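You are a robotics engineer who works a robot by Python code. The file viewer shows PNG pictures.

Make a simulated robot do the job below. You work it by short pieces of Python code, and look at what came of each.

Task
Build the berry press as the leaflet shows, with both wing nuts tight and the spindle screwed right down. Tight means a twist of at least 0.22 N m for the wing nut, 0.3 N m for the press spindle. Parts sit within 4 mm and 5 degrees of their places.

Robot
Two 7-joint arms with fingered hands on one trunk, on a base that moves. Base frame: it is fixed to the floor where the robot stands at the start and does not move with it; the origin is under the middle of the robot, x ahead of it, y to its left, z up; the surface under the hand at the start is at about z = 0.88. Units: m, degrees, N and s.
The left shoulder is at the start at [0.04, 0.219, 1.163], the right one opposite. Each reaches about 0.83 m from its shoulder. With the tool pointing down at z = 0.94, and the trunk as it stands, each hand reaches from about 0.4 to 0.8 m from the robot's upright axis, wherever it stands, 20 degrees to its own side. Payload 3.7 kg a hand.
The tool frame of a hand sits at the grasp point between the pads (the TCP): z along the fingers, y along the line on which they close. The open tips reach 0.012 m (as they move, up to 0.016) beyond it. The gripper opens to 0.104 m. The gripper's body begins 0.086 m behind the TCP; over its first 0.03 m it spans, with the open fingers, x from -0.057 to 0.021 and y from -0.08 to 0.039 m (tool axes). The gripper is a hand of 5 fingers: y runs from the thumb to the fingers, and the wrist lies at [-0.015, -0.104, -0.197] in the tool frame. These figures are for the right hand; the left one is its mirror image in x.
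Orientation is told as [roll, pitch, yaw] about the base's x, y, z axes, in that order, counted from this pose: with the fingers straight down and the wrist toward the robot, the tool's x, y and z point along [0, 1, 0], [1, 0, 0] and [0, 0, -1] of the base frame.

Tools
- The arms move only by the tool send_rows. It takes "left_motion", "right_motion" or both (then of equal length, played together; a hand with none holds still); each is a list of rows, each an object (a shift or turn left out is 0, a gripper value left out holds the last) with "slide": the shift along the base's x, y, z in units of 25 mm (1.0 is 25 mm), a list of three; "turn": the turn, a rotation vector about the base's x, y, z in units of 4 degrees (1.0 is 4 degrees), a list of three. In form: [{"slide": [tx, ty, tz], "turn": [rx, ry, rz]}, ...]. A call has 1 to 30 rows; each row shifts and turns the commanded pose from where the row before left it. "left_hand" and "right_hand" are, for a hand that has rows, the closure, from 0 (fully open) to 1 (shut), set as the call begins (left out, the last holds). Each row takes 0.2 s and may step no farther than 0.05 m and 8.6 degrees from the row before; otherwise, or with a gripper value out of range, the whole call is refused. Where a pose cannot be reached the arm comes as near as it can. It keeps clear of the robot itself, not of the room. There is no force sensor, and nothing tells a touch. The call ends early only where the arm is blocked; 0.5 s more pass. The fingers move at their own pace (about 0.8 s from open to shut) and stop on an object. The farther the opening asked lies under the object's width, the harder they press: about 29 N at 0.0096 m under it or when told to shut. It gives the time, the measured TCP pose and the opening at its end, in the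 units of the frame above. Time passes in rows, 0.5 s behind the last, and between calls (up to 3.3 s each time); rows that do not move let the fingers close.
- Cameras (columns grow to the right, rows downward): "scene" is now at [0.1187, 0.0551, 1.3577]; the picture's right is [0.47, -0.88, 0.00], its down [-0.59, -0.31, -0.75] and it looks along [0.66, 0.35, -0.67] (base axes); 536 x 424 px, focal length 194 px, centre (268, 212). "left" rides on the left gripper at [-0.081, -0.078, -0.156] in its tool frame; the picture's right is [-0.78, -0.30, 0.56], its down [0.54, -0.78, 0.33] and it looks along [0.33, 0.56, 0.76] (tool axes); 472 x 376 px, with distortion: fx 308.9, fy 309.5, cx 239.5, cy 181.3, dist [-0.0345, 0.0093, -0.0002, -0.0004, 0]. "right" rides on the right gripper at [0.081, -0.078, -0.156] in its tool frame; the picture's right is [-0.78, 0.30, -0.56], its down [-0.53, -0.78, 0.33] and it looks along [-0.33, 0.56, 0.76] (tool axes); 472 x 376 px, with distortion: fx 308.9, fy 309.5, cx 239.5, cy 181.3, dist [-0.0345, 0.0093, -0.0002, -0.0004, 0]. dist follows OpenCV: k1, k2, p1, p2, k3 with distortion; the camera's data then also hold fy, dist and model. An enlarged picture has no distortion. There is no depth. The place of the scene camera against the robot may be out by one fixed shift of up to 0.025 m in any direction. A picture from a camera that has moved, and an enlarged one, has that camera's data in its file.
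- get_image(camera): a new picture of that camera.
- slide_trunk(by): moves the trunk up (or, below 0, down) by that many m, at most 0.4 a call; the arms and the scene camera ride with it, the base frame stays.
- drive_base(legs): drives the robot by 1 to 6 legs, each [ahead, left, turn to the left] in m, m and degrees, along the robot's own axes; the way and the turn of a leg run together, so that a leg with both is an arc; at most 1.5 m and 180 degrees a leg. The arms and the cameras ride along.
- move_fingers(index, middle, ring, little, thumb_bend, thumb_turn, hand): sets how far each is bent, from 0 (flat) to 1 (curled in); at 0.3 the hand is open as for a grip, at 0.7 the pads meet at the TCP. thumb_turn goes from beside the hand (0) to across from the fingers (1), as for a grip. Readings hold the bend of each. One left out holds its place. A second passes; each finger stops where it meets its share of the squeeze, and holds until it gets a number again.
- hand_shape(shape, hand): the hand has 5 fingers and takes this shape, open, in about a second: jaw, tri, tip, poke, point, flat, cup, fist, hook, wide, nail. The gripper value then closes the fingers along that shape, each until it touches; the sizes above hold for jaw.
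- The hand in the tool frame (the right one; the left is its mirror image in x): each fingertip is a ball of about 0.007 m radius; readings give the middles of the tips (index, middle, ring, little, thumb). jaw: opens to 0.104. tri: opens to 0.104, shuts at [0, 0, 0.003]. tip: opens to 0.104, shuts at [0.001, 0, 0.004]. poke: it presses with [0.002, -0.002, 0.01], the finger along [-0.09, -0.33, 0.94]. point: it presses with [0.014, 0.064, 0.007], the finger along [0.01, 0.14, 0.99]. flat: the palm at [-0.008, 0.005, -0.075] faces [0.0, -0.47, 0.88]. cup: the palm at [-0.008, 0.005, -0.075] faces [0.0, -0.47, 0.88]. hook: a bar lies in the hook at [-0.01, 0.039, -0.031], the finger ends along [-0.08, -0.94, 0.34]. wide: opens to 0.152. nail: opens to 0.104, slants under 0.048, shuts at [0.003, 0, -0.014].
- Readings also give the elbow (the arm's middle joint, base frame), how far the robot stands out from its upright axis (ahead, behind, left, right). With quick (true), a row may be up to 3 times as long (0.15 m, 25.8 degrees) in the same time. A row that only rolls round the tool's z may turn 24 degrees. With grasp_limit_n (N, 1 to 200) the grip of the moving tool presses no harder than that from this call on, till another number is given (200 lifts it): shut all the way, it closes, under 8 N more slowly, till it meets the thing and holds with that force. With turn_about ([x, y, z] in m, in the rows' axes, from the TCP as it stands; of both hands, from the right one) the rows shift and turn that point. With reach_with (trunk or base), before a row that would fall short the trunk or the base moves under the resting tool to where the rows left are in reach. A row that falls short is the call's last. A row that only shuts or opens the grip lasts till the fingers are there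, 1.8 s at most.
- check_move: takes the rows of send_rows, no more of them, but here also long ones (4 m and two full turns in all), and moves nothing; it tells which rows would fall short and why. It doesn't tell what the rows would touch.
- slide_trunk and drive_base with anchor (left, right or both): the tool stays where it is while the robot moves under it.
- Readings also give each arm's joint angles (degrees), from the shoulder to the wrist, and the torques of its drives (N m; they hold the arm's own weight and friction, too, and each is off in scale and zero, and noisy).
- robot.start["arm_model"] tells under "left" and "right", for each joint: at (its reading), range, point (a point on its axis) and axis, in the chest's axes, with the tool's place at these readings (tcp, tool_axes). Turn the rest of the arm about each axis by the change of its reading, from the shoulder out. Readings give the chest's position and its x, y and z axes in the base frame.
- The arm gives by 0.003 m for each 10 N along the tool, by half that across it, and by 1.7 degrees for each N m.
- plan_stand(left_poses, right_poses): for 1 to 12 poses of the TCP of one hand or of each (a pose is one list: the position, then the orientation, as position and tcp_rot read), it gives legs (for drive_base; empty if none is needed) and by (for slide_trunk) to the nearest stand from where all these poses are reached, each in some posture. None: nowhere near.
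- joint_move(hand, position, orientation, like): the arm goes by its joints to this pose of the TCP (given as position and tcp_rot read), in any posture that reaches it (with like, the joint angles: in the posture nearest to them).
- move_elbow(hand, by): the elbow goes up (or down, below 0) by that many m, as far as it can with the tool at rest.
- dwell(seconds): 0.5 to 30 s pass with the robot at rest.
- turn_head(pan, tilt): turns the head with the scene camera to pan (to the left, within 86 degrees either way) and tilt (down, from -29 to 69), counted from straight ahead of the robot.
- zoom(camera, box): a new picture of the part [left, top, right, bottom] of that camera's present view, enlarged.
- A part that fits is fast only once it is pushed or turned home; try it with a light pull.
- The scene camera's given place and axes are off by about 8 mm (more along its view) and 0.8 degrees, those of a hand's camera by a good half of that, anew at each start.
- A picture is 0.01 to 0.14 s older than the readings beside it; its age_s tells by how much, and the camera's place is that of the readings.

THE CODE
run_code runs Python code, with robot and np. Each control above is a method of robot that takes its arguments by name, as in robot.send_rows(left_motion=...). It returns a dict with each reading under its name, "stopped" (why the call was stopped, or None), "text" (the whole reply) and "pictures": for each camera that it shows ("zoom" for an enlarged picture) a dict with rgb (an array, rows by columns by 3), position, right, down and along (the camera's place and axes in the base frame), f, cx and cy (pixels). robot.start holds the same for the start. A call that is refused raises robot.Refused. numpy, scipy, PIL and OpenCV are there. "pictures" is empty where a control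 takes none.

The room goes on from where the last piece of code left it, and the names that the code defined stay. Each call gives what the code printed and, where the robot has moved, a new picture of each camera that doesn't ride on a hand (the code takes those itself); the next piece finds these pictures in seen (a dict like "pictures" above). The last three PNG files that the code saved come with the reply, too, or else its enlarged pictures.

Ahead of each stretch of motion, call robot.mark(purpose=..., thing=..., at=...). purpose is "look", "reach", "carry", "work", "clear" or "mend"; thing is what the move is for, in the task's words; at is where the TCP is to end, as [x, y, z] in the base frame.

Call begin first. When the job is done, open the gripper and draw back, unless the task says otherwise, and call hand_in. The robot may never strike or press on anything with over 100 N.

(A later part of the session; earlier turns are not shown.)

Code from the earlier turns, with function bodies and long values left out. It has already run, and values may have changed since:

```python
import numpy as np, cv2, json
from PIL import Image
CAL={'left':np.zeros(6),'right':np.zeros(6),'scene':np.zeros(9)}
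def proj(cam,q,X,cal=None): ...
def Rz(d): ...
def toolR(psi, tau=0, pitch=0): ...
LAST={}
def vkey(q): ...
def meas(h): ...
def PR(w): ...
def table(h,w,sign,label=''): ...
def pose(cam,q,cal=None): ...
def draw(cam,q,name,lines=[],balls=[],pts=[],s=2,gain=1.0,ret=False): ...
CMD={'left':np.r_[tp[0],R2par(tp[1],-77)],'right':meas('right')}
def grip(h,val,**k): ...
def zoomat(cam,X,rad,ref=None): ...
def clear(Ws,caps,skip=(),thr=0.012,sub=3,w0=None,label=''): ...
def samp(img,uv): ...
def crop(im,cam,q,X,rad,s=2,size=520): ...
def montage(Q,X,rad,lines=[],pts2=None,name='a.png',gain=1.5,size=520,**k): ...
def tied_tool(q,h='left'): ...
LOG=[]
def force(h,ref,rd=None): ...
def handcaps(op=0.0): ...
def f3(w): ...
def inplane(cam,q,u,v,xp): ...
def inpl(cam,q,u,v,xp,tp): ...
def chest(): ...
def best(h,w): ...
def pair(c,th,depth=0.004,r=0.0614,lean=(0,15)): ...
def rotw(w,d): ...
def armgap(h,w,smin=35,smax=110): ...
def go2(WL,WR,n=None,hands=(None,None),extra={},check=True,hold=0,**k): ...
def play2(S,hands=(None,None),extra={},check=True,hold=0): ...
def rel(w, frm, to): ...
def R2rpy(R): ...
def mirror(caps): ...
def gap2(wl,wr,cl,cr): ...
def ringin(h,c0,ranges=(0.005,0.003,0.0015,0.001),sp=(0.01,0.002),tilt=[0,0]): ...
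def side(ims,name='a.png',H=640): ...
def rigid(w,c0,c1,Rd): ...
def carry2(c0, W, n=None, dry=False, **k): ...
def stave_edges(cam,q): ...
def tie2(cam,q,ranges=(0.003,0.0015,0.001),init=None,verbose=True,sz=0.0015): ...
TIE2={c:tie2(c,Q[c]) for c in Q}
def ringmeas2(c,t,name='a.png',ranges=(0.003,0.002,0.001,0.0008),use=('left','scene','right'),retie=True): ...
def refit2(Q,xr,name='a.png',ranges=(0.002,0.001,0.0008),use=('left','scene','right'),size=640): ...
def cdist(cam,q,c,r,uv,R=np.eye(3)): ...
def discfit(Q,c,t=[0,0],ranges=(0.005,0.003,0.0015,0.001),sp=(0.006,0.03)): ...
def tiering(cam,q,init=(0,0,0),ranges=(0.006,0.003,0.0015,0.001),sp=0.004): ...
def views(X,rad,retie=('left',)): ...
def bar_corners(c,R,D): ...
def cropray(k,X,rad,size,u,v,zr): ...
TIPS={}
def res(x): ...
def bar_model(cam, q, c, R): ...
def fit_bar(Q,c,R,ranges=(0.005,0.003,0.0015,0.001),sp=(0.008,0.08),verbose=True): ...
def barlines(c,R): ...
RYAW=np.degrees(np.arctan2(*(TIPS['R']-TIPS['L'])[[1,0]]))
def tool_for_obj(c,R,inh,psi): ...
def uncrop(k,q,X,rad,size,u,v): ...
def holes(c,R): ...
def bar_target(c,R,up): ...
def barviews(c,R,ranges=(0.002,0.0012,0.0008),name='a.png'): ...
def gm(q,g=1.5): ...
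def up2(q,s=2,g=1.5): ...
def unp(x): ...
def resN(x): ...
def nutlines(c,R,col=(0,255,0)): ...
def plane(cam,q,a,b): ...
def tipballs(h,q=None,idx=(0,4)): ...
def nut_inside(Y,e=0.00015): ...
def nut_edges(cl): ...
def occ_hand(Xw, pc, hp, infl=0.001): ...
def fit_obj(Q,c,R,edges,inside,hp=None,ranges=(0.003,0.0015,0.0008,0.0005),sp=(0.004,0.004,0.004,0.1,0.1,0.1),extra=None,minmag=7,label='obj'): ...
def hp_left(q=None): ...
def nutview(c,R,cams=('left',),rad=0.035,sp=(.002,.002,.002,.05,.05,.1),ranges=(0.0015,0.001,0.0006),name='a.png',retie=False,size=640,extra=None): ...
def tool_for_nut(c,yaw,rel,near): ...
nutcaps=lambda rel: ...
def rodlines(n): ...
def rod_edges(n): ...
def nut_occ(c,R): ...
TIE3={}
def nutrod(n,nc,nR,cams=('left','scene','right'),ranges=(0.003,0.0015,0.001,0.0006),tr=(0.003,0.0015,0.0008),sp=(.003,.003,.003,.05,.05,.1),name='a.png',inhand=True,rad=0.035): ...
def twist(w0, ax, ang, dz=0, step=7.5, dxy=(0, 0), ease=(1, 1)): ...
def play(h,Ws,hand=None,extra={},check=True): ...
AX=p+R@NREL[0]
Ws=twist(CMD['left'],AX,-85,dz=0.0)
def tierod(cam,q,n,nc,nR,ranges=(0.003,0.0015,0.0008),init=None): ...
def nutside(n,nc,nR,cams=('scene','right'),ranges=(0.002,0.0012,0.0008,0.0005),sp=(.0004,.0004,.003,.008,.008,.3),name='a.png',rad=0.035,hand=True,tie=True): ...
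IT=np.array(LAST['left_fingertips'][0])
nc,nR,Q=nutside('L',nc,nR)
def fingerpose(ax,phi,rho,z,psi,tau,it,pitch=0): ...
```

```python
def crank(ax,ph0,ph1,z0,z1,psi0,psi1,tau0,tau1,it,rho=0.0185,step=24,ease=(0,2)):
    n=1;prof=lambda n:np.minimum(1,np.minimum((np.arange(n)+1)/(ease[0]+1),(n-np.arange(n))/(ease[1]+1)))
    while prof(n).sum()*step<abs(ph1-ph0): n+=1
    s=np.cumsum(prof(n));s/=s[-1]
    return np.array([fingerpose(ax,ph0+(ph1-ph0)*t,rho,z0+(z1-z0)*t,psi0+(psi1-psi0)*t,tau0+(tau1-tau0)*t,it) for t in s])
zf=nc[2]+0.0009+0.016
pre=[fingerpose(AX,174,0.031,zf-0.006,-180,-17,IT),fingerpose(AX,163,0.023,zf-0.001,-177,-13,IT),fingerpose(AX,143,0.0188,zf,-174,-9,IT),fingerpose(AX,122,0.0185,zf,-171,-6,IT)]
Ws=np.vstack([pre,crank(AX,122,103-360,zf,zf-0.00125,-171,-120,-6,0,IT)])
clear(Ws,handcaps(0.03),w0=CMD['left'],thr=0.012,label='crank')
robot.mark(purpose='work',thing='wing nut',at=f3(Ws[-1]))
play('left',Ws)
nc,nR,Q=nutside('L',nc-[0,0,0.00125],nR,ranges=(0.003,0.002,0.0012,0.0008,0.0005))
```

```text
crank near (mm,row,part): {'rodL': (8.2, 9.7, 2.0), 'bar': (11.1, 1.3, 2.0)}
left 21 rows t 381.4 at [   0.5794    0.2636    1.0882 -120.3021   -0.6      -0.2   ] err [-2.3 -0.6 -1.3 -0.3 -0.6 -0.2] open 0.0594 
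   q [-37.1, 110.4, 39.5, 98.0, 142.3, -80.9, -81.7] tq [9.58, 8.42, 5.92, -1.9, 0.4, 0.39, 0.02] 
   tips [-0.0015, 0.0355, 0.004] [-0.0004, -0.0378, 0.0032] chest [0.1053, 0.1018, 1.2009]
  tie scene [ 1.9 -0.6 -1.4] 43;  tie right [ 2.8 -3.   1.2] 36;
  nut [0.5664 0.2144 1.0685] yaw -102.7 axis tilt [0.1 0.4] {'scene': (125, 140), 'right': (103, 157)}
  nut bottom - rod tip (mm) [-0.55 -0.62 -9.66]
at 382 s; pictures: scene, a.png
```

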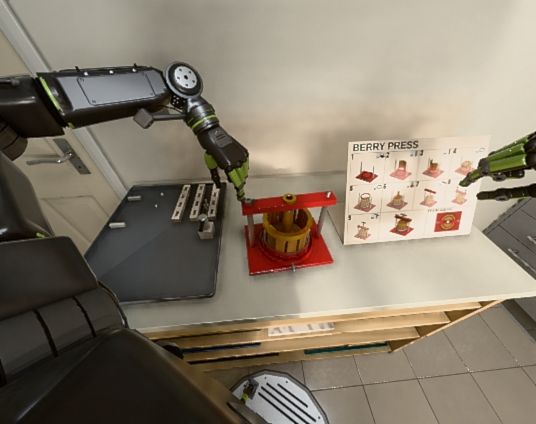

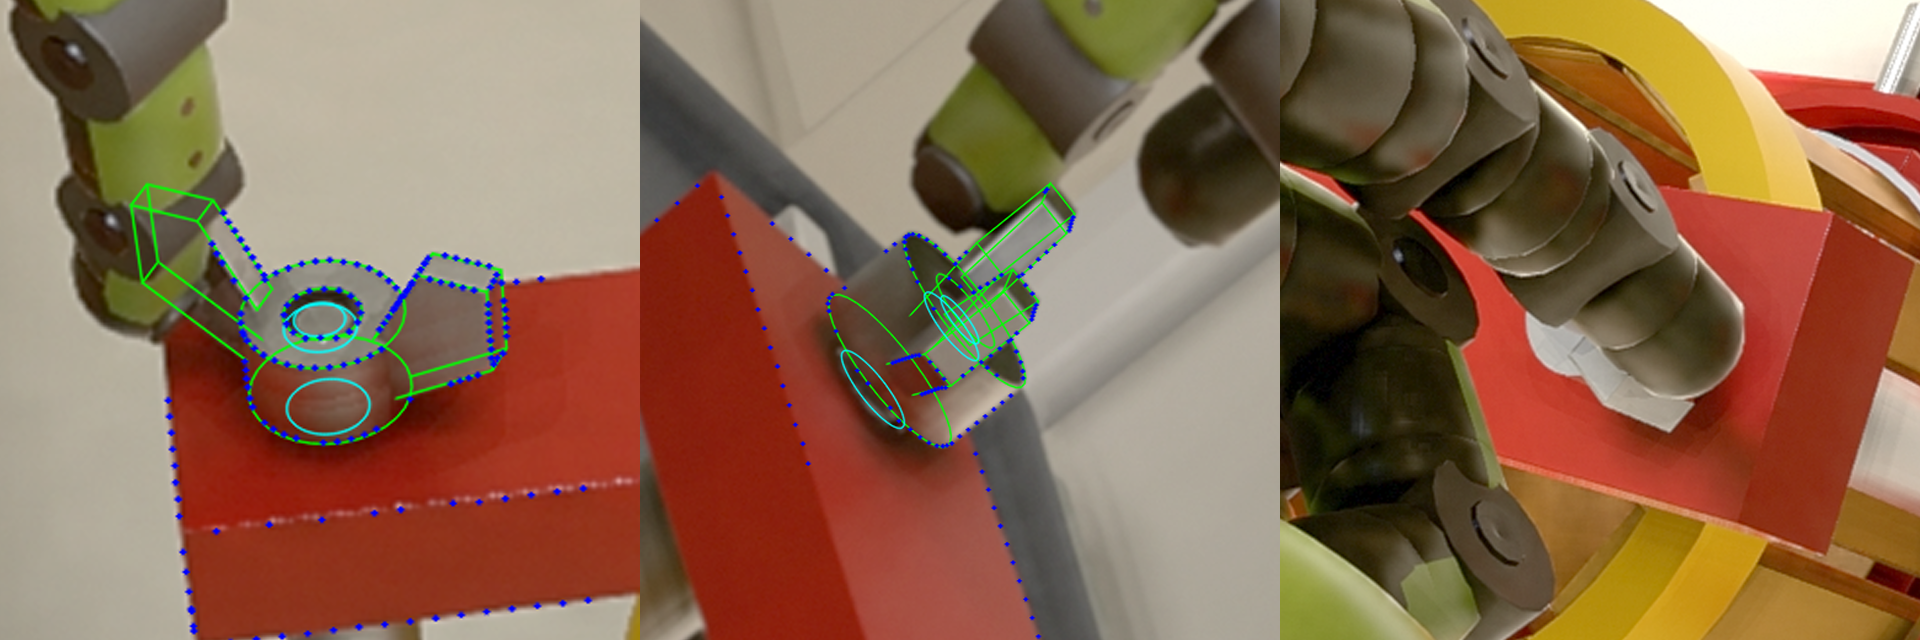

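```python
zf-=0.00125
Ws=crank(AX,103,103-720,zf,zf-0.0025,-120,-45,0,0,IT,step=26,ease=(1,2))
print(len(Ws));table('left',Ws[-1],-1,'end')
robot.mark(purpose='work',thing='wing nut',at=f3(Ws[-1]))
play('left',Ws)
zf-=0.0025
nc,nR,Q=nutside('L',nc-[0,0,0.0025],nR,ranges=(0.003,0.002,0.0012,0.0008,0.0005))
Image.fromarray(np.hstack([up2(zoomat(k,TIPS['L']-[0,0,.008],0.02),2,g) for k,g in (('right',2.0),('left',1.6))])).save('b.png')
```

```text
30
end              .   .   .   8   8   8   .   .   .   .   .   .   . |   .   .   .   .   .   8   8   8   8   8   .   .   .
left 30 rows t 388.0 at [  0.5343   0.258    1.0858 -45.2063  -0.9     -0.4   ] err [-2.9 -1.  -1.2 -0.2 -0.9 -0.4] open 0.0565 
   q [-10.7, 81.6, 36.0, 136.2, 89.1, -79.3, 20.2] tq [4.66, 9.96, 5.6, -0.98, -0.81, 0.79, 0.07] 
   tips [0.0004, 0.0345, 0.0021] [-0.0004, -0.0378, 0.0032] chest [0.1041, 0.1013, 1.2009]
  tie scene [ 1.8 -0.5 -1.5] 40;  tie right [ 2.8 -3.   1.2] 36;
  nut [0.5664 0.2144 1.066 ] yaw -103.5 axis tilt [-0.1  0.2] {'scene': (113, 129), 'right': (118, 160)}
  nut bottom - rod tip (mm) [ -0.55  -0.57 -12.1 ]
at 388 s; pictures: scene, a.png, b.png
```

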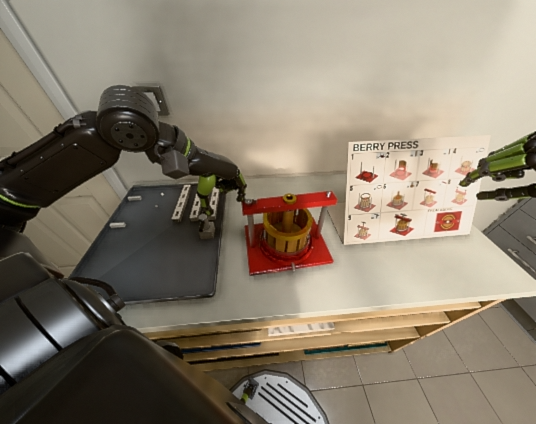

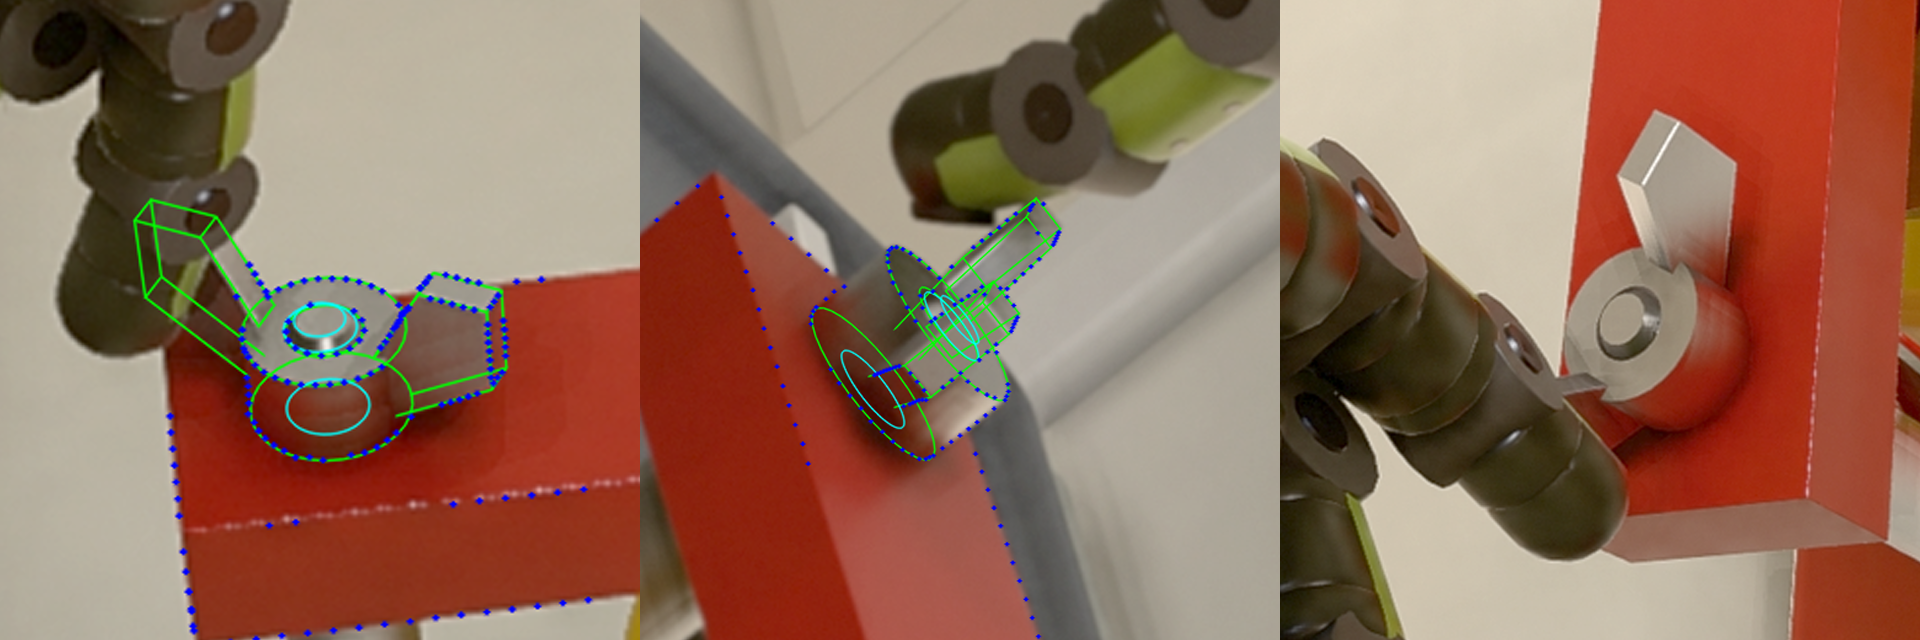

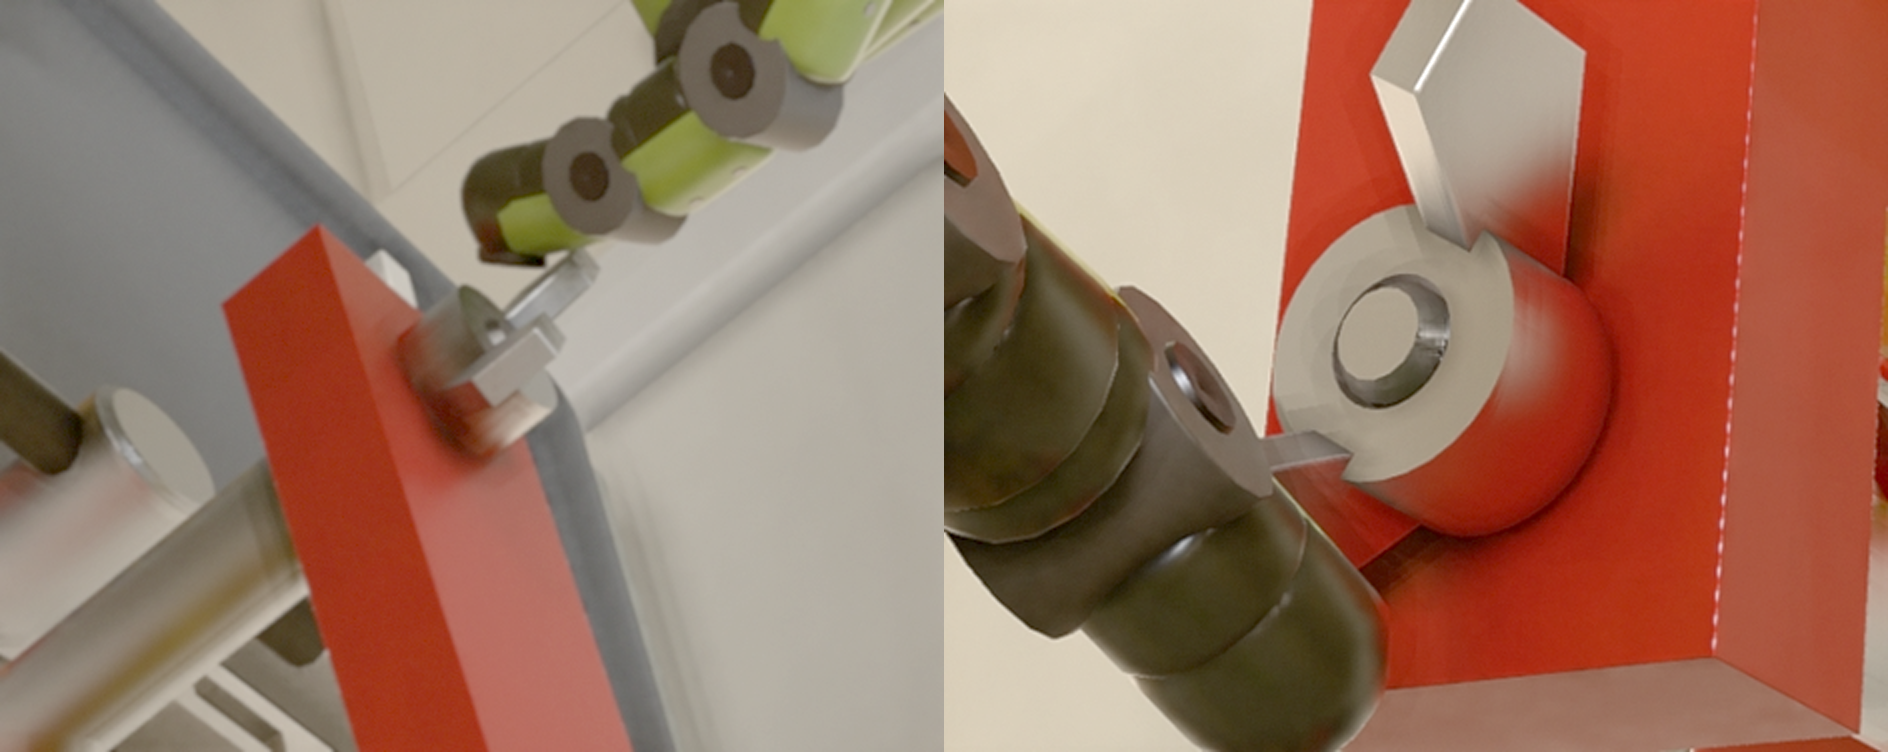

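```python
Ws=crank(AX,103,103-145,zf,zf-0.0005,-45,-28,0,0,IT,step=24,ease=(1,1))
wing=76.5-145;zp=1.0653+0.0009+0.0100+0.0035
GP=np.r_[AX[:2],zp,wing+46,0,0]
Ws=np.vstack([Ws,[fingerpose(AX,-34,0.026,zf-0.003,-25,0,IT)],[GP]])
table('left',GP,-1,'GP')
robot.mark(purpose='work',thing='wing nut',at=f3(GP))
play('left',Ws)
nc,nR,Q=nutside('L',nc-[0,0,0.0005],Rz(wing),ranges=(0.003,0.002,0.0012,0.0008,0.0005))
ql=zoomat('left',TIPS['L'],0.05);CAL[vkey(ql)]=np.zeros(6)
c_,R_,P2=fit_obj({'left':ql},nc.copy(),nR,nut_edges,nut_inside,hp_left(ql),ranges=(0.003,0.002,0.001,0.0006),sp=(.003,.003,.003,.01,.01,.05),label='left')
pt,Rt=tied_tool(ql);print('pinch - nut',np.round((pt+Rt@[0,0,0.0035]-c_)*1e3,1))
montage({'left':ql},TIPS['L'],0.05,lines=nutlines(c_,R_),pts2=P2,balls=tipballs('left',ql),size=700,name='b.png')
```

```text
GP               .   .   .   1   8   8   8   .   .   .   .   .   . |   .   .   .   .   .   .   8   8   8   8   .   .   .
left 10 rows t 390.6 at [  0.5653   0.2141   1.0771 -22.8052  -0.5     -0.6   ] err [-1.7 -0.5 -2.6 -0.3 -0.5 -0.6] open 0.0613 
   q [-20.0, 109.3, 31.3, 136.7, 77.4, -63.9, 62.3] tq [7.04, 8.26, 5.03, -1.59, -0.69, 0.26, 0.05] 
   tips [-0.0007, 0.037, 0.0033] [0.0005, -0.0392, 0.0028] chest [0.1046, 0.1018, 1.2006]
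  tie scene [ 1.8 -0.5 -1.5] 34;  tie right [ 2.9 -3.1  1.1] 34;
  nut [0.5663 0.2146 1.0656] yaw -55.1 axis tilt [ 0.  -0.3] {'scene': (120, 148), 'right': (132, 172)}
  nut bottom - rod tip (mm) [ -0.68  -0.38 -12.58]
  left [0.5658 0.2143 1.0645] yaw -55.5 axis tilt [ 0.2 -0.4] {'left': (142, 172)}
pinch - nut [ 0.3 -1.2  9.9]
at 391 s; pictures: scene, a.png, b.png
```

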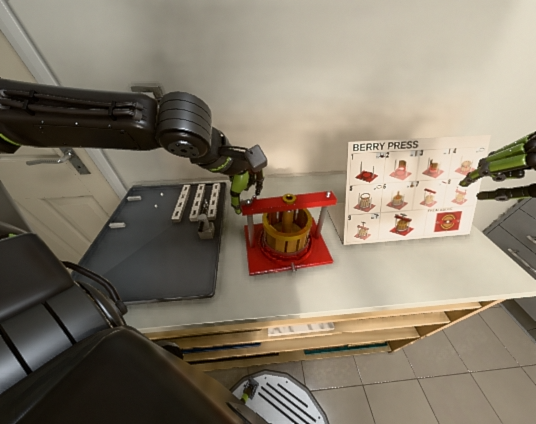

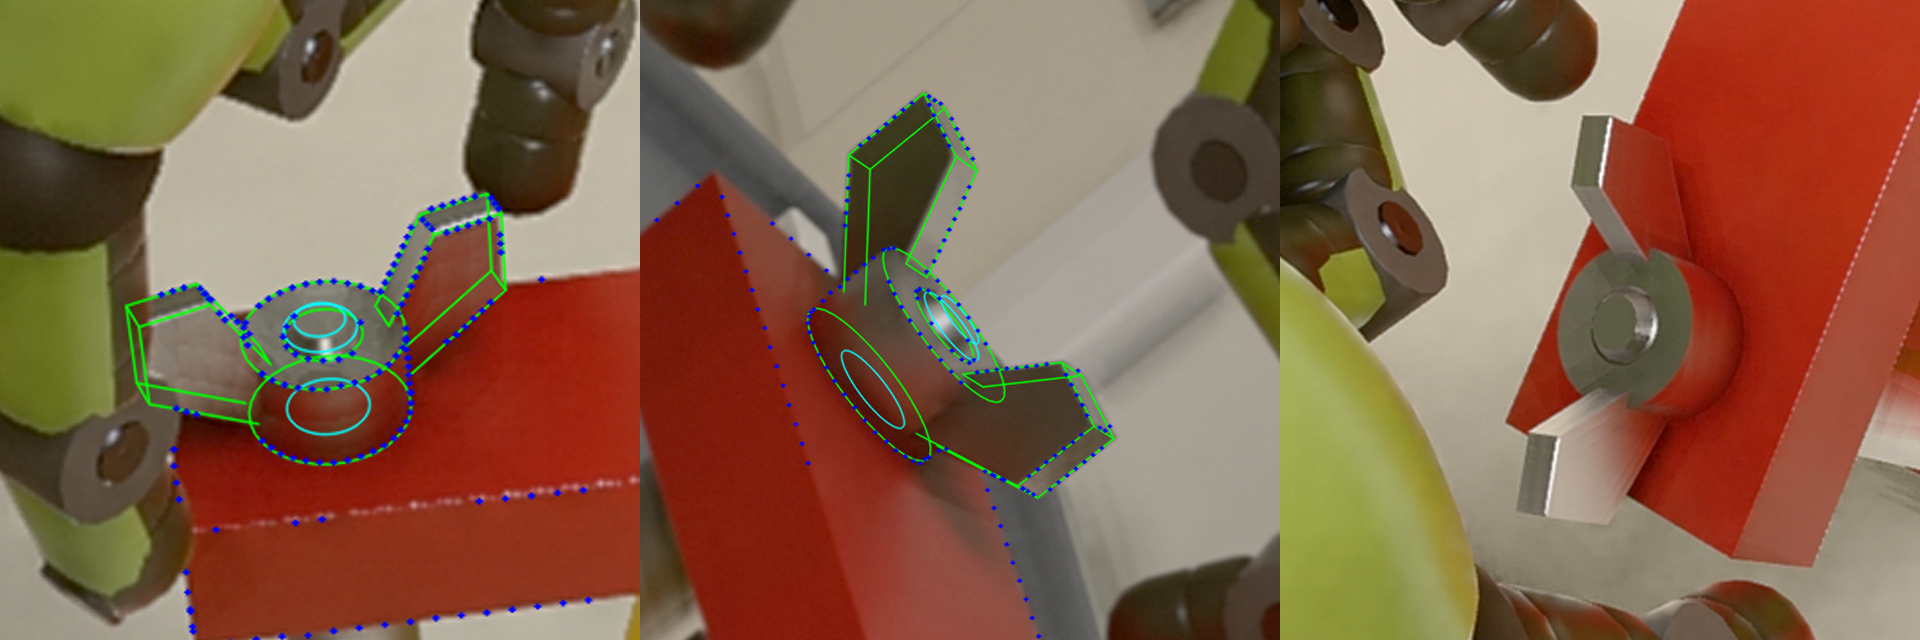

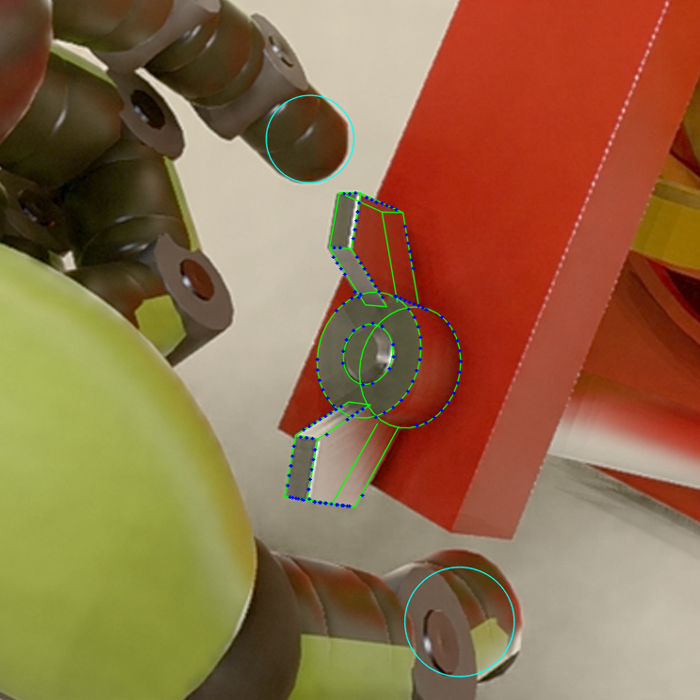

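```python
def tq(): return np.array(LAST['left_joint torques'])
ref=dict(LAST)
w=CMD['left']+[-0.0002,0.0008,0,0,0,0];AX=w[:3].copy()
robot.mark(purpose='work',thing='wing nut',at=f3(w))
play('left',[w],hand=0.70,extra={'grasp_limit_n':16})
grip('left',1.0,grasp_limit_n=16)
print('tq',tq(),'F',np.round(force('left',ref),1))
nc,nR,Q=nutside('L',nc,nR)
```

```text
left 1 rows t 391.9 at [  0.5652   0.215    1.0781 -22.8044  -0.5     -0.5   ] err [-1.6 -0.4 -1.6 -0.3 -0.5 -0.5] open 0.0305 
   q [-19.8, 109.0, 31.1, 136.8, 77.4, -64.1, 62.0] tq [6.3, 8.66, 5.45, -1.67, -0.59, 0.37, 0.07] 
   tips [0.0001, 0.0178, 0.0032] [-0.0009, -0.0217, 0.0026] chest [0.1043, 0.102, 1.2006]
t 393.2 open 0.0175 tips [[0.0002, 0.0142, 0.0041], [0.0096, -0.0041, -0.0501], [0.0256, -0.0072, -0.0575], [0.0355, -0.0079, -0.064], [-0.0009, -0.0141, 0.0027]] err [-1.5 -0.2 -1.8 -0.3 -0.5 -0.5]
tq [ 5.92  8.92  5.4  -1.36 -0.51  0.44  0.07] F [-0.4 -1.1 -0.7]
  tie scene [ 1.8 -0.5 -1.5] 29;  tie right [ 2.6 -2.9  1.2] 29;
  nut [0.5663 0.2145 1.0656] yaw -56.2 axis tilt [-0.1 -0.4] {'scene': (70, 101), 'right': (100, 136)}
  nut bottom - rod tip (mm) [ -0.7   -0.45 -12.55]
at 393 s; pictures: scene, a.png
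```

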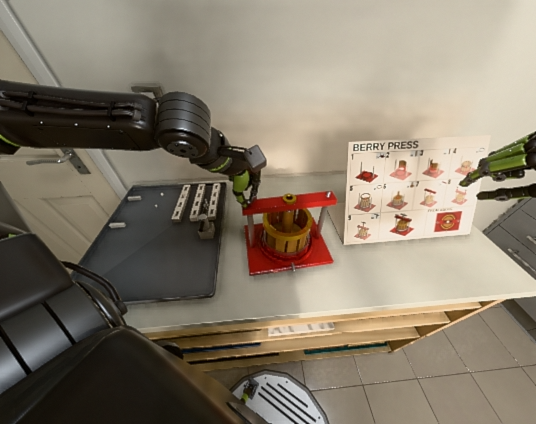

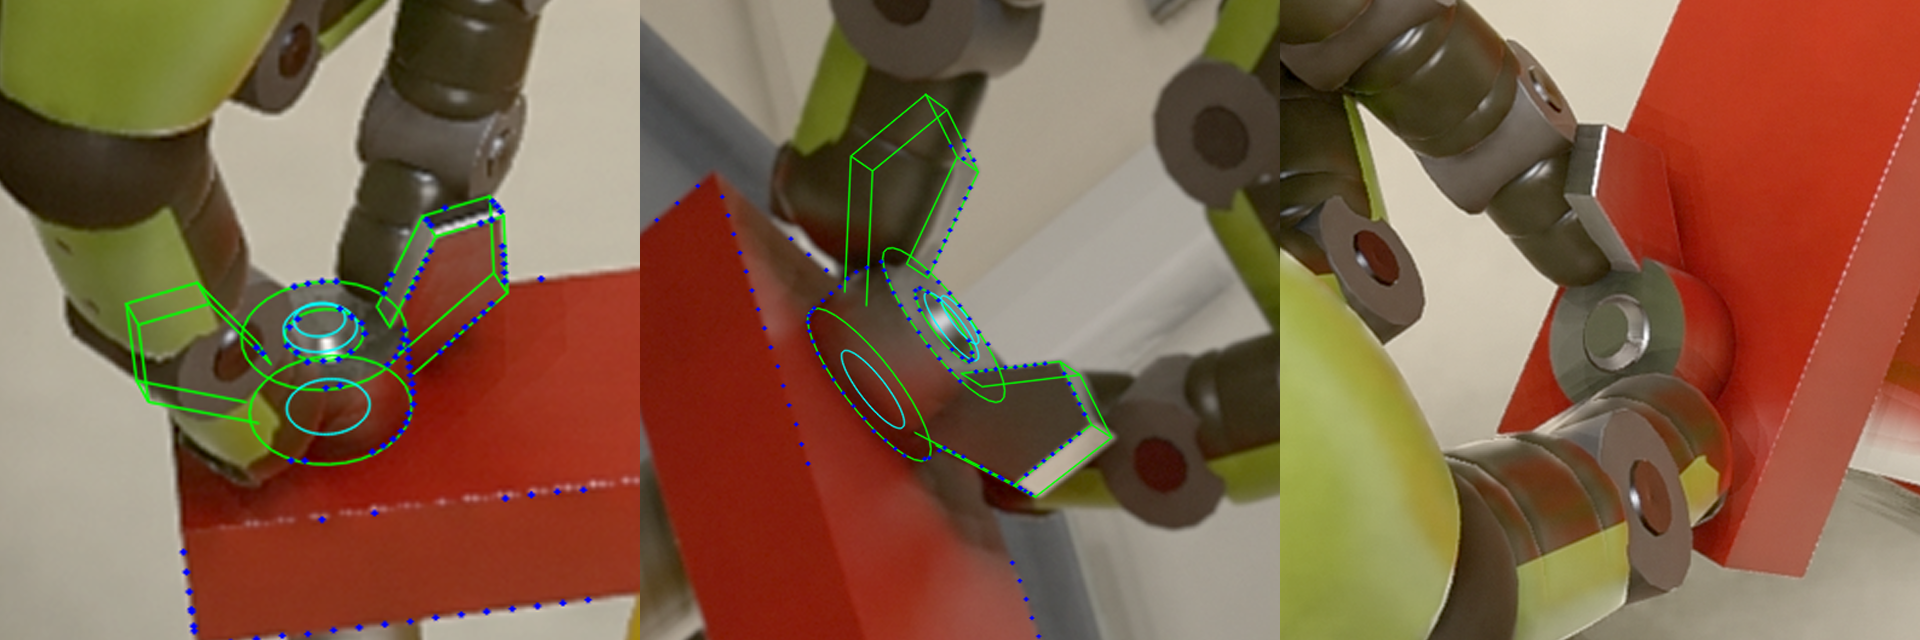

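```python
def yawof(R): return np.degrees(np.arctan2(R[1,0],R[0,0]))
TL=[]
def tighten(n,ang,guess=None,step=6,dxy=(0,0),dz=None):
    global nc,nR,Q
    Ws=twist(CMD['left'],CMD['left'][:3],ang,dz=ang/360*0.00125 if dz is None else dz,step=step,dxy=dxy)
    robot.mark(purpose='work',thing='wing nut',at=f3(Ws[-1]))
    play('left',Ws);y0=yawof(nR)
    # coarse yaw search, then fit
    Qs={k:zoomat(k,TIPS[n],0.04) for k in ('scene','right')};best=[]
    for k in Qs: CAL[vkey(Qs[k])]=np.r_[TIE3.get((k,n),TIE2[k]),0,0,0]
    for y in np.arange(y0+ang-6,y0+6.1,3): best.append((edge_score(Qs,nc,Rz(y),nut_edges,nut_inside,hp_left()),y))
    y=max(best)[1];nc,nR,Q=nutside(n,nc,Rz(y),ranges=(0.001,0.0007,0.0005))
    print('hand turned',ang,'nut turned %.1f'%((yawof(nR)-y0+180)%360-180),'hand-nut %.1f'%((CMD['left'][3]-yawof(nR)+90)%180-90));TL.append((CMD['left'].copy(),dict(LAST),yawof(nR)))
def edge_score(Q,c,R,edges,inside,hp=None):
    sc=0
    for cam,q in Q.items():
        pc=pose(cam,q)[0];cl=R.T@(pc-c);X,T=edges(cl);d=cl-X;d/=np.linalg.norm(d,axis=1)[:,None]
        ok=~inside(X[:,None]+d[:,None]*np.arange(0.0005,0.09,0.0005)[None,:,None]).any(1)&(np.abs(X[:,0])>0.0095)
        if hp: ok&=~occ_hand(c+X@R.T,pc,hp,infl=-0.001)
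        X,T=c+X[ok]@R.T,T[ok]@R.T
        if len(X)==0: continue
        uv=proj(cam,q,X);t=proj(cam,q,X+T*1e-4)-uv;t/=np.linalg.norm(t,axis=1)[:,None];nn=np.c_[t[:,1],-t[:,0]];img=cv2.GaussianBlur(q['rgb'].astype(float)**0.7*5.27,(0,0),1.0)
        sc+=np.nansum(np.minimum(25,np.linalg.norm(samp(img,uv+nn*1.5)-samp(img,uv-nn*1.5),axis=1))-6)
    return sc
tighten('L',-40)
```

```text
left 8 rows t 395.3 at [  0.5655   0.2153   1.0782 -62.6044  -0.5     -0.5   ] err [-1.3 -0.1 -1.4 -0.1 -0.5 -0.5] open 0.0155 
   q [-20.2, 100.8, 30.9, 125.8, 103.6, -55.7, 0.1] tq [6.36, 9.37, 5.4, -0.09, 0.32, 0.7, 0.14] 
   tips [-0.0012, 0.0131, 0.0037] [-0.0009, -0.0141, 0.0027] chest [0.1067, 0.1028, 1.2007]
  tie scene [ 1.8 -0.5 -1.5] 32;  tie right [ 2.8 -3.   1.2] 32;
  nut [0.5664 0.2146 1.0655] yaw -96.7 axis tilt [-0.1 -0.4] {'scene': (94, 129), 'right': (80, 123)}
  nut bottom - rod tip (mm) [ -0.62  -0.37 -12.6 ]
hand turned -40 nut turned -40.5 hand-nut 34.2
at 395 s; pictures: scene, a.png
```

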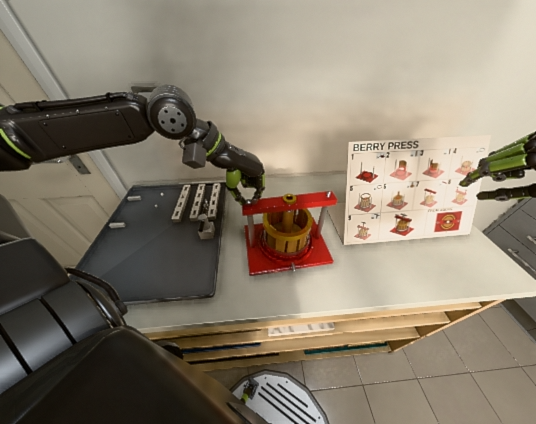

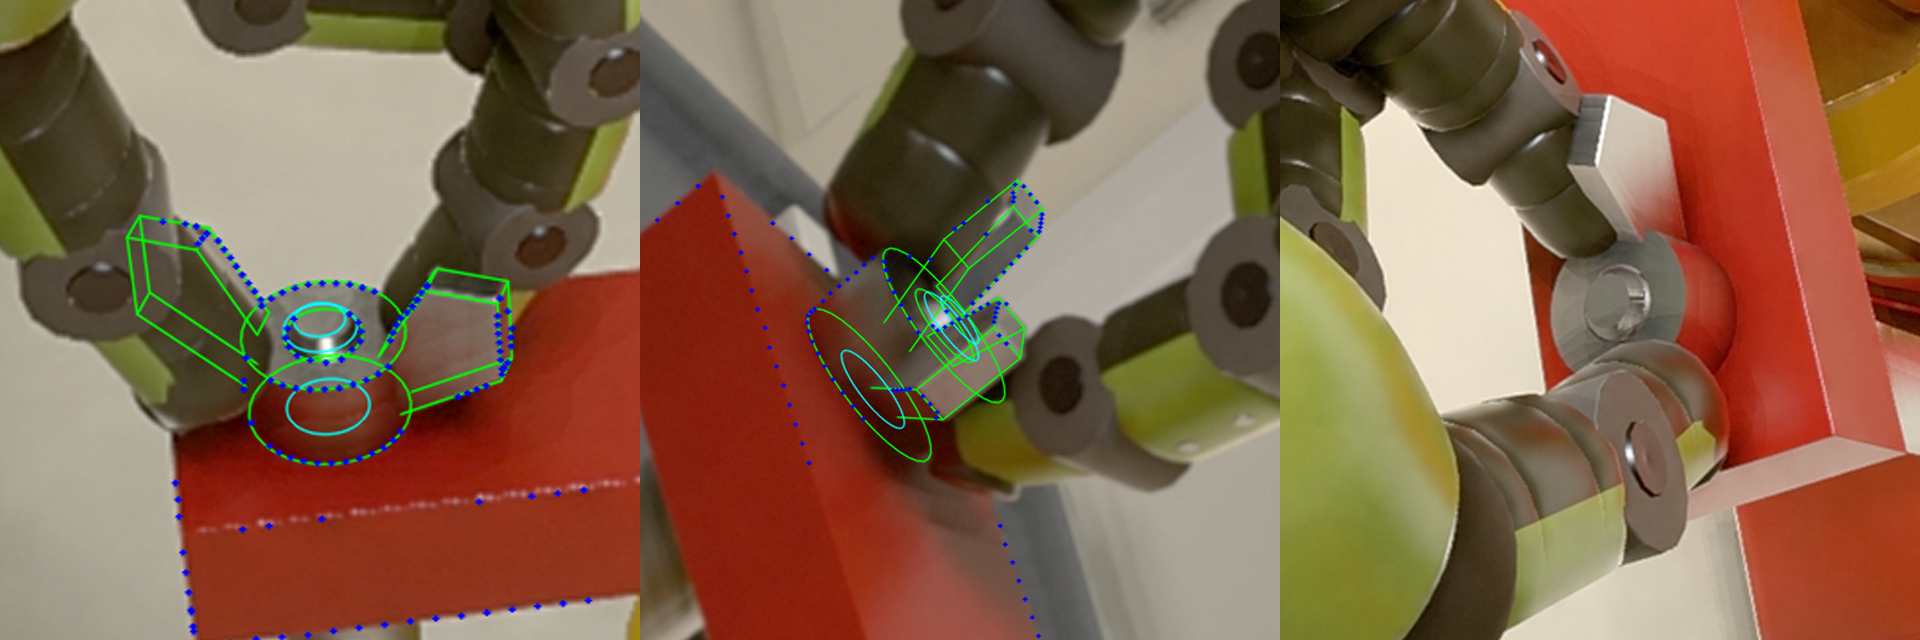

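```python
tighten('L',-35)
```

```text
left 7 rows t 397.1 at [  0.5638   0.2146   1.0784 -97.6035  -0.5     -0.4   ] err [-3.  -0.8 -1.  -0.1 -0.5 -0.4] open 0.0149 
   q [-32.9, 107.9, 37.8, 112.0, 132.5, -62.1, -51.4] tq [7.21, 9.06, 5.66, -0.92, 0.99, 0.19, 0.08] 
   tips [-0.0016, 0.0135, 0.0028] [-0.0007, -0.0122, 0.002] chest [0.107, 0.1026, 1.2007]
  tie scene [ 1.8 -0.4 -1.4] 32;  tie right [ 2.7 -3.   1.2] 33;
  nut [0.5669 0.2146 1.0649] yaw -130.6 axis tilt [0.2 0.3] {'scene': (85, 110), 'right': (9, 24)}
  nut bottom - rod tip (mm) [ -0.12  -0.37 -13.19]
hand turned -35 nut turned -33.9 hand-nut 33.1
at 397 s; pictures: scene, a.png
```

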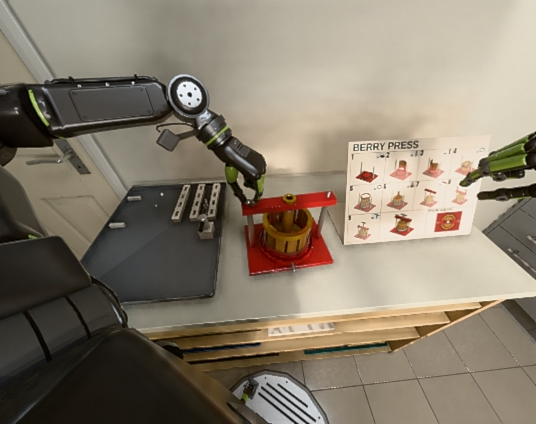

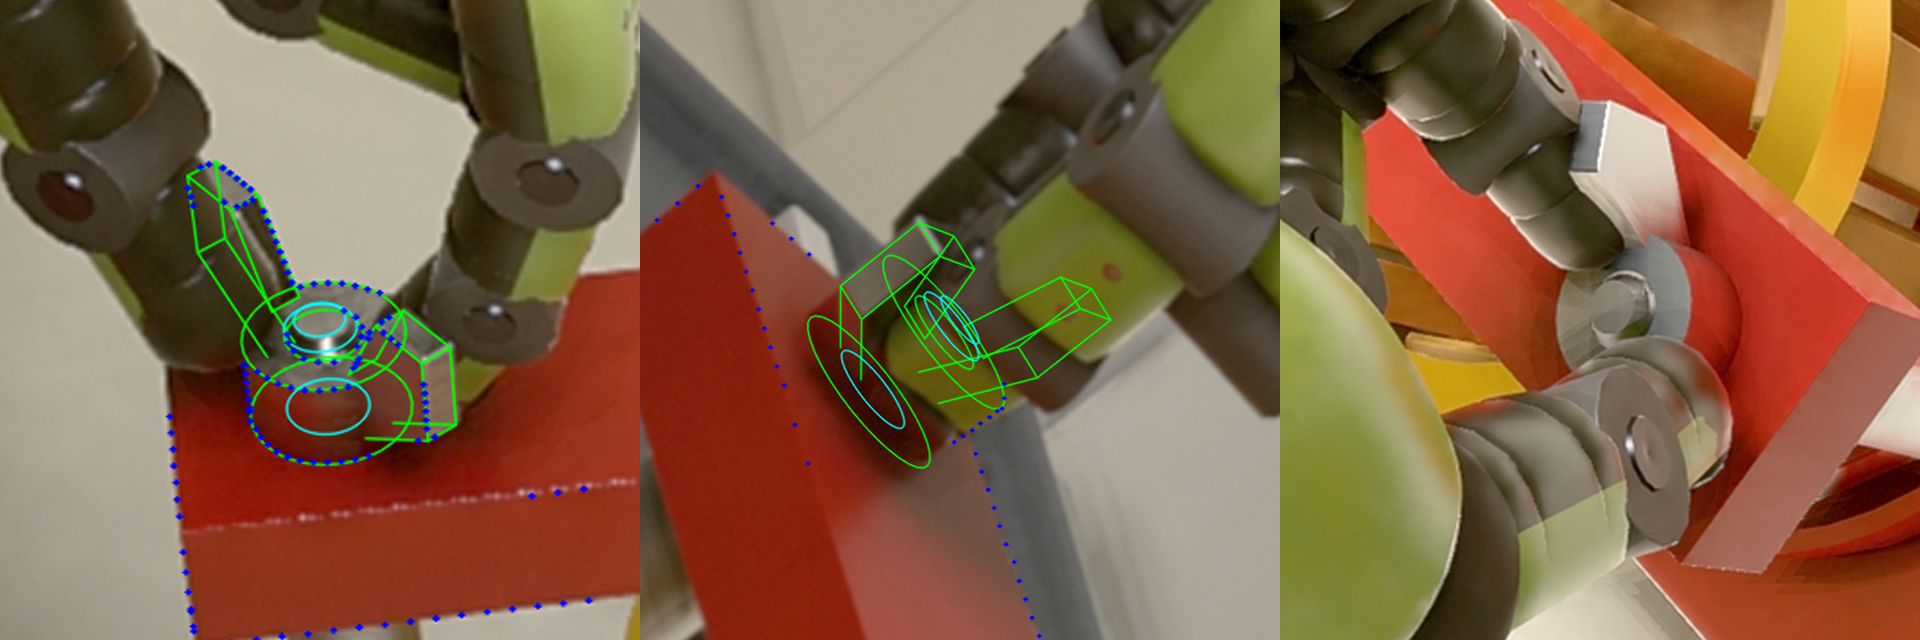

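```python
nc[2]=1.0653
tighten('L',-30)
```

```text
left 6 rows t 398.7 at [   0.564     0.2143    1.0787 -127.507    -1.       -0.4001] err [-2.8 -1.1 -0.6 -0.  -1.  -0.4] open 0.0131 
   q [-44.0, 116.7, 44.6, 101.1, 144.6, -76.4, -83.5] tq [8.37, 6.88, 4.83, -0.17, 0.87, -0.5, 0.08] 
   tips [-0.0008, 0.0129, 0.0045] [-0.0019, -0.0129, 0.0032] chest [0.1069, 0.1019, 1.2005]
  tie scene [ 1.8 -0.5 -1.4] 40;  tie right [ 2.7 -2.9  1.3] 30;
  nut [0.5664 0.2143 1.0656] yaw -156.9 axis tilt [-0.6  0.3] {'scene': (40, 60), 'right': (50, 77)}
  nut bottom - rod tip (mm) [ -0.58  -0.67 -12.57]
hand turned -30 nut turned -26.3 hand-nut 29.4
at 399 s; pictures: scene, a.png
```

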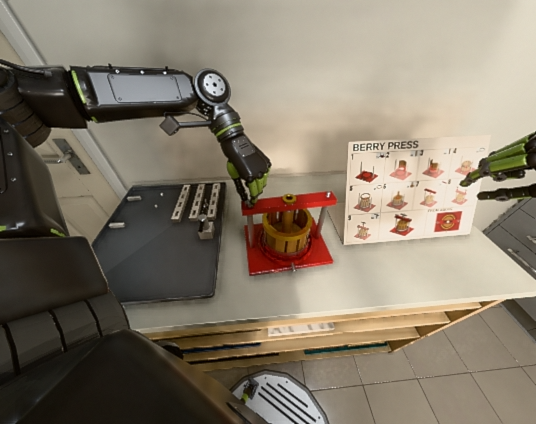

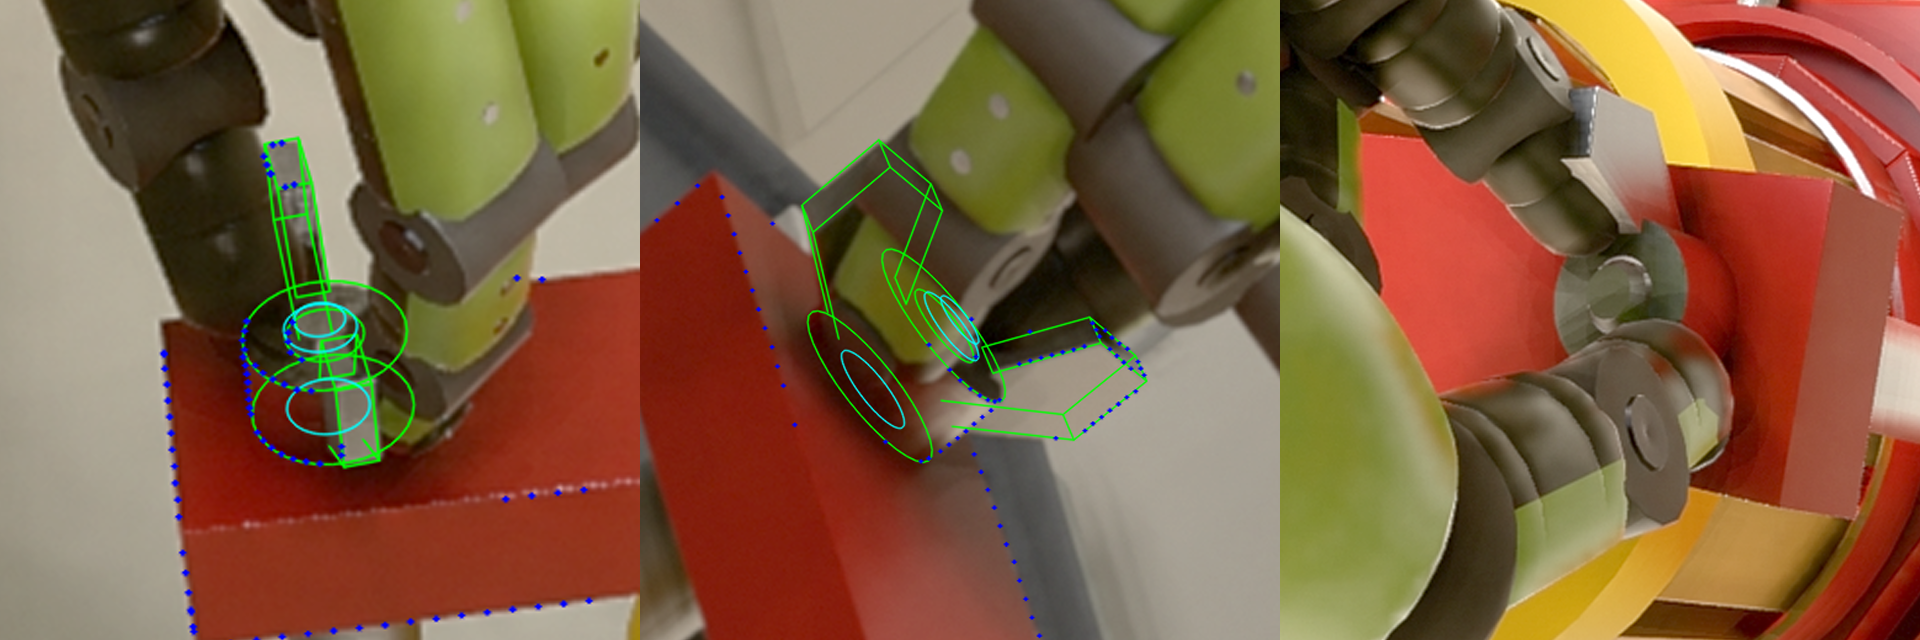

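```python
print(len(LOG))
T7=np.array([l['left_joint torques'][6] for l in LOG]);Q7=np.array([l['left_joint angles'][6] for l in LOG])
for l,l0 in zip(LOG[-22:],LOG[-23:-1]): print(l['clock'],np.round(np.array(l['left_joint angles'])-l0['left_joint angles'],1),l['left_joint torques'])
```

```text
188
349.9 [ 4.1  0.9  1.7 -2.9  2.3 -5.7  2.3] [14.48, 2.93, 5.16, -2.14, 0.74, -0.21, 0.05]
350.8 [0.  0.  0.  0.1 0.  0.  0. ] [15.09, 2.2, 5.03, -2.05, 0.76, -0.17, 0.0]
355.3 [ 18.9 -72.5 -22.3  39.4 -37.6  19.6   2. ] [3.9, 9.65, 5.14, 1.65, 0.88, 0.2, 0.06]
357.0 [ 0.7  0.1 -5.5 -2.3 -0.9  3.6 -3.5] [2.91, 8.58, 5.71, 1.91, 0.72, 0.03, 0.09]
358.5 [-0.1 -0.1  0.2  0.1 -0.1 -0.1  0.1] [2.61, 8.65, 5.81, 1.92, 0.78, 0.11, 0.06]
359.6 [ 0.1 -1.   5.1  1.8  0.3 -4.2  3.3] [3.42, 9.34, 5.55, 1.59, 0.94, 0.2, 0.08]
364.4 [ -3.7  55.4  23.9  22.6 -38.4 -16.1 190.2] [9.5, 3.93, 4.85, -1.43, -0.85, -0.23, 0.03]
365.9 [-1.   0.2 -0.9  0.4 -1.5  0.6  1.1] [8.9, 4.01, 4.63, -1.74, -0.9, -0.19, 0.14]
366.9 [-0.3  0.1 -0.2  0.1 -0.3  0.2  0.3] [9.51, 4.62, 5.03, -1.51, -0.78, -0.28, 0.04]
368.0 [ 2.1  1.  -3.5  0.4 -0.1  2.2  1.2] [9.31, 4.01, 4.81, -1.74, -0.92, -0.48, 0.06]
369.0 [-0.1  0.  -0.1  0.1 -0.3  0.   0.3] [8.32, 4.94, 3.65, -1.71, -0.35, -0.21, 0.0]
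372.0 [   9.1  -34.5   -6.9   -8.9   35.2   34.9 -128.9] [5.07, 8.57, 5.29, -1.4, -0.04, 1.01, -0.09]
375.0 [-19.7  28.6   4.8 -35.4  39.1 -40.  -96.2] [10.5, 6.02, 5.82, -1.11, 1.1, -0.14, 0.01]
376.7 [-0.1  0.2  0.   0.  -0.1  0.1  0.2] [11.23, 5.25, 5.39, -1.12, 0.83, -0.2, 0.07]
381.4 [ 18.  -11.8 -13.7   6.2  -5.1  16.4  57.9] [9.58, 8.42, 5.92, -1.9, 0.4, 0.39, 0.02]
388.0 [ 26.4 -28.8  -3.5  38.2 -53.2   1.6 101.9] [4.66, 9.96, 5.6, -0.98, -0.81, 0.79, 0.07]
390.6 [ -9.3  27.7  -4.7   0.5 -11.7  15.4  42.1] [7.04, 8.26, 5.03, -1.59, -0.69, 0.26, 0.05]
391.9 [ 0.2 -0.3 -0.2  0.1  0.  -0.2 -0.3] [6.3, 8.66, 5.45, -1.67, -0.59, 0.37, 0.07]
393.2 [ 0.   0.   0.   0.  -0.1  0.   0.1] [5.92, 8.92, 5.4, -1.36, -0.51, 0.44, 0.07]
395.3 [ -0.4  -8.2  -0.2 -11.   26.3   8.4 -62. ] [6.36, 9.37, 5.4, -0.09, 0.32, 0.7, 0.14]
397.1 [-12.7   7.1   6.9 -13.8  28.9  -6.4 -51.5] [7.21, 9.06, 5.66, -0.92, 0.99, 0.19, 0.08]
398.7 [-11.1   8.8   6.8 -10.9  12.1 -14.3 -32.1] [8.37, 6.88, 4.83, -0.17, 0.87, -0.5, 0.08]
at 399 s; pictures: none, as the robot has not moved
```

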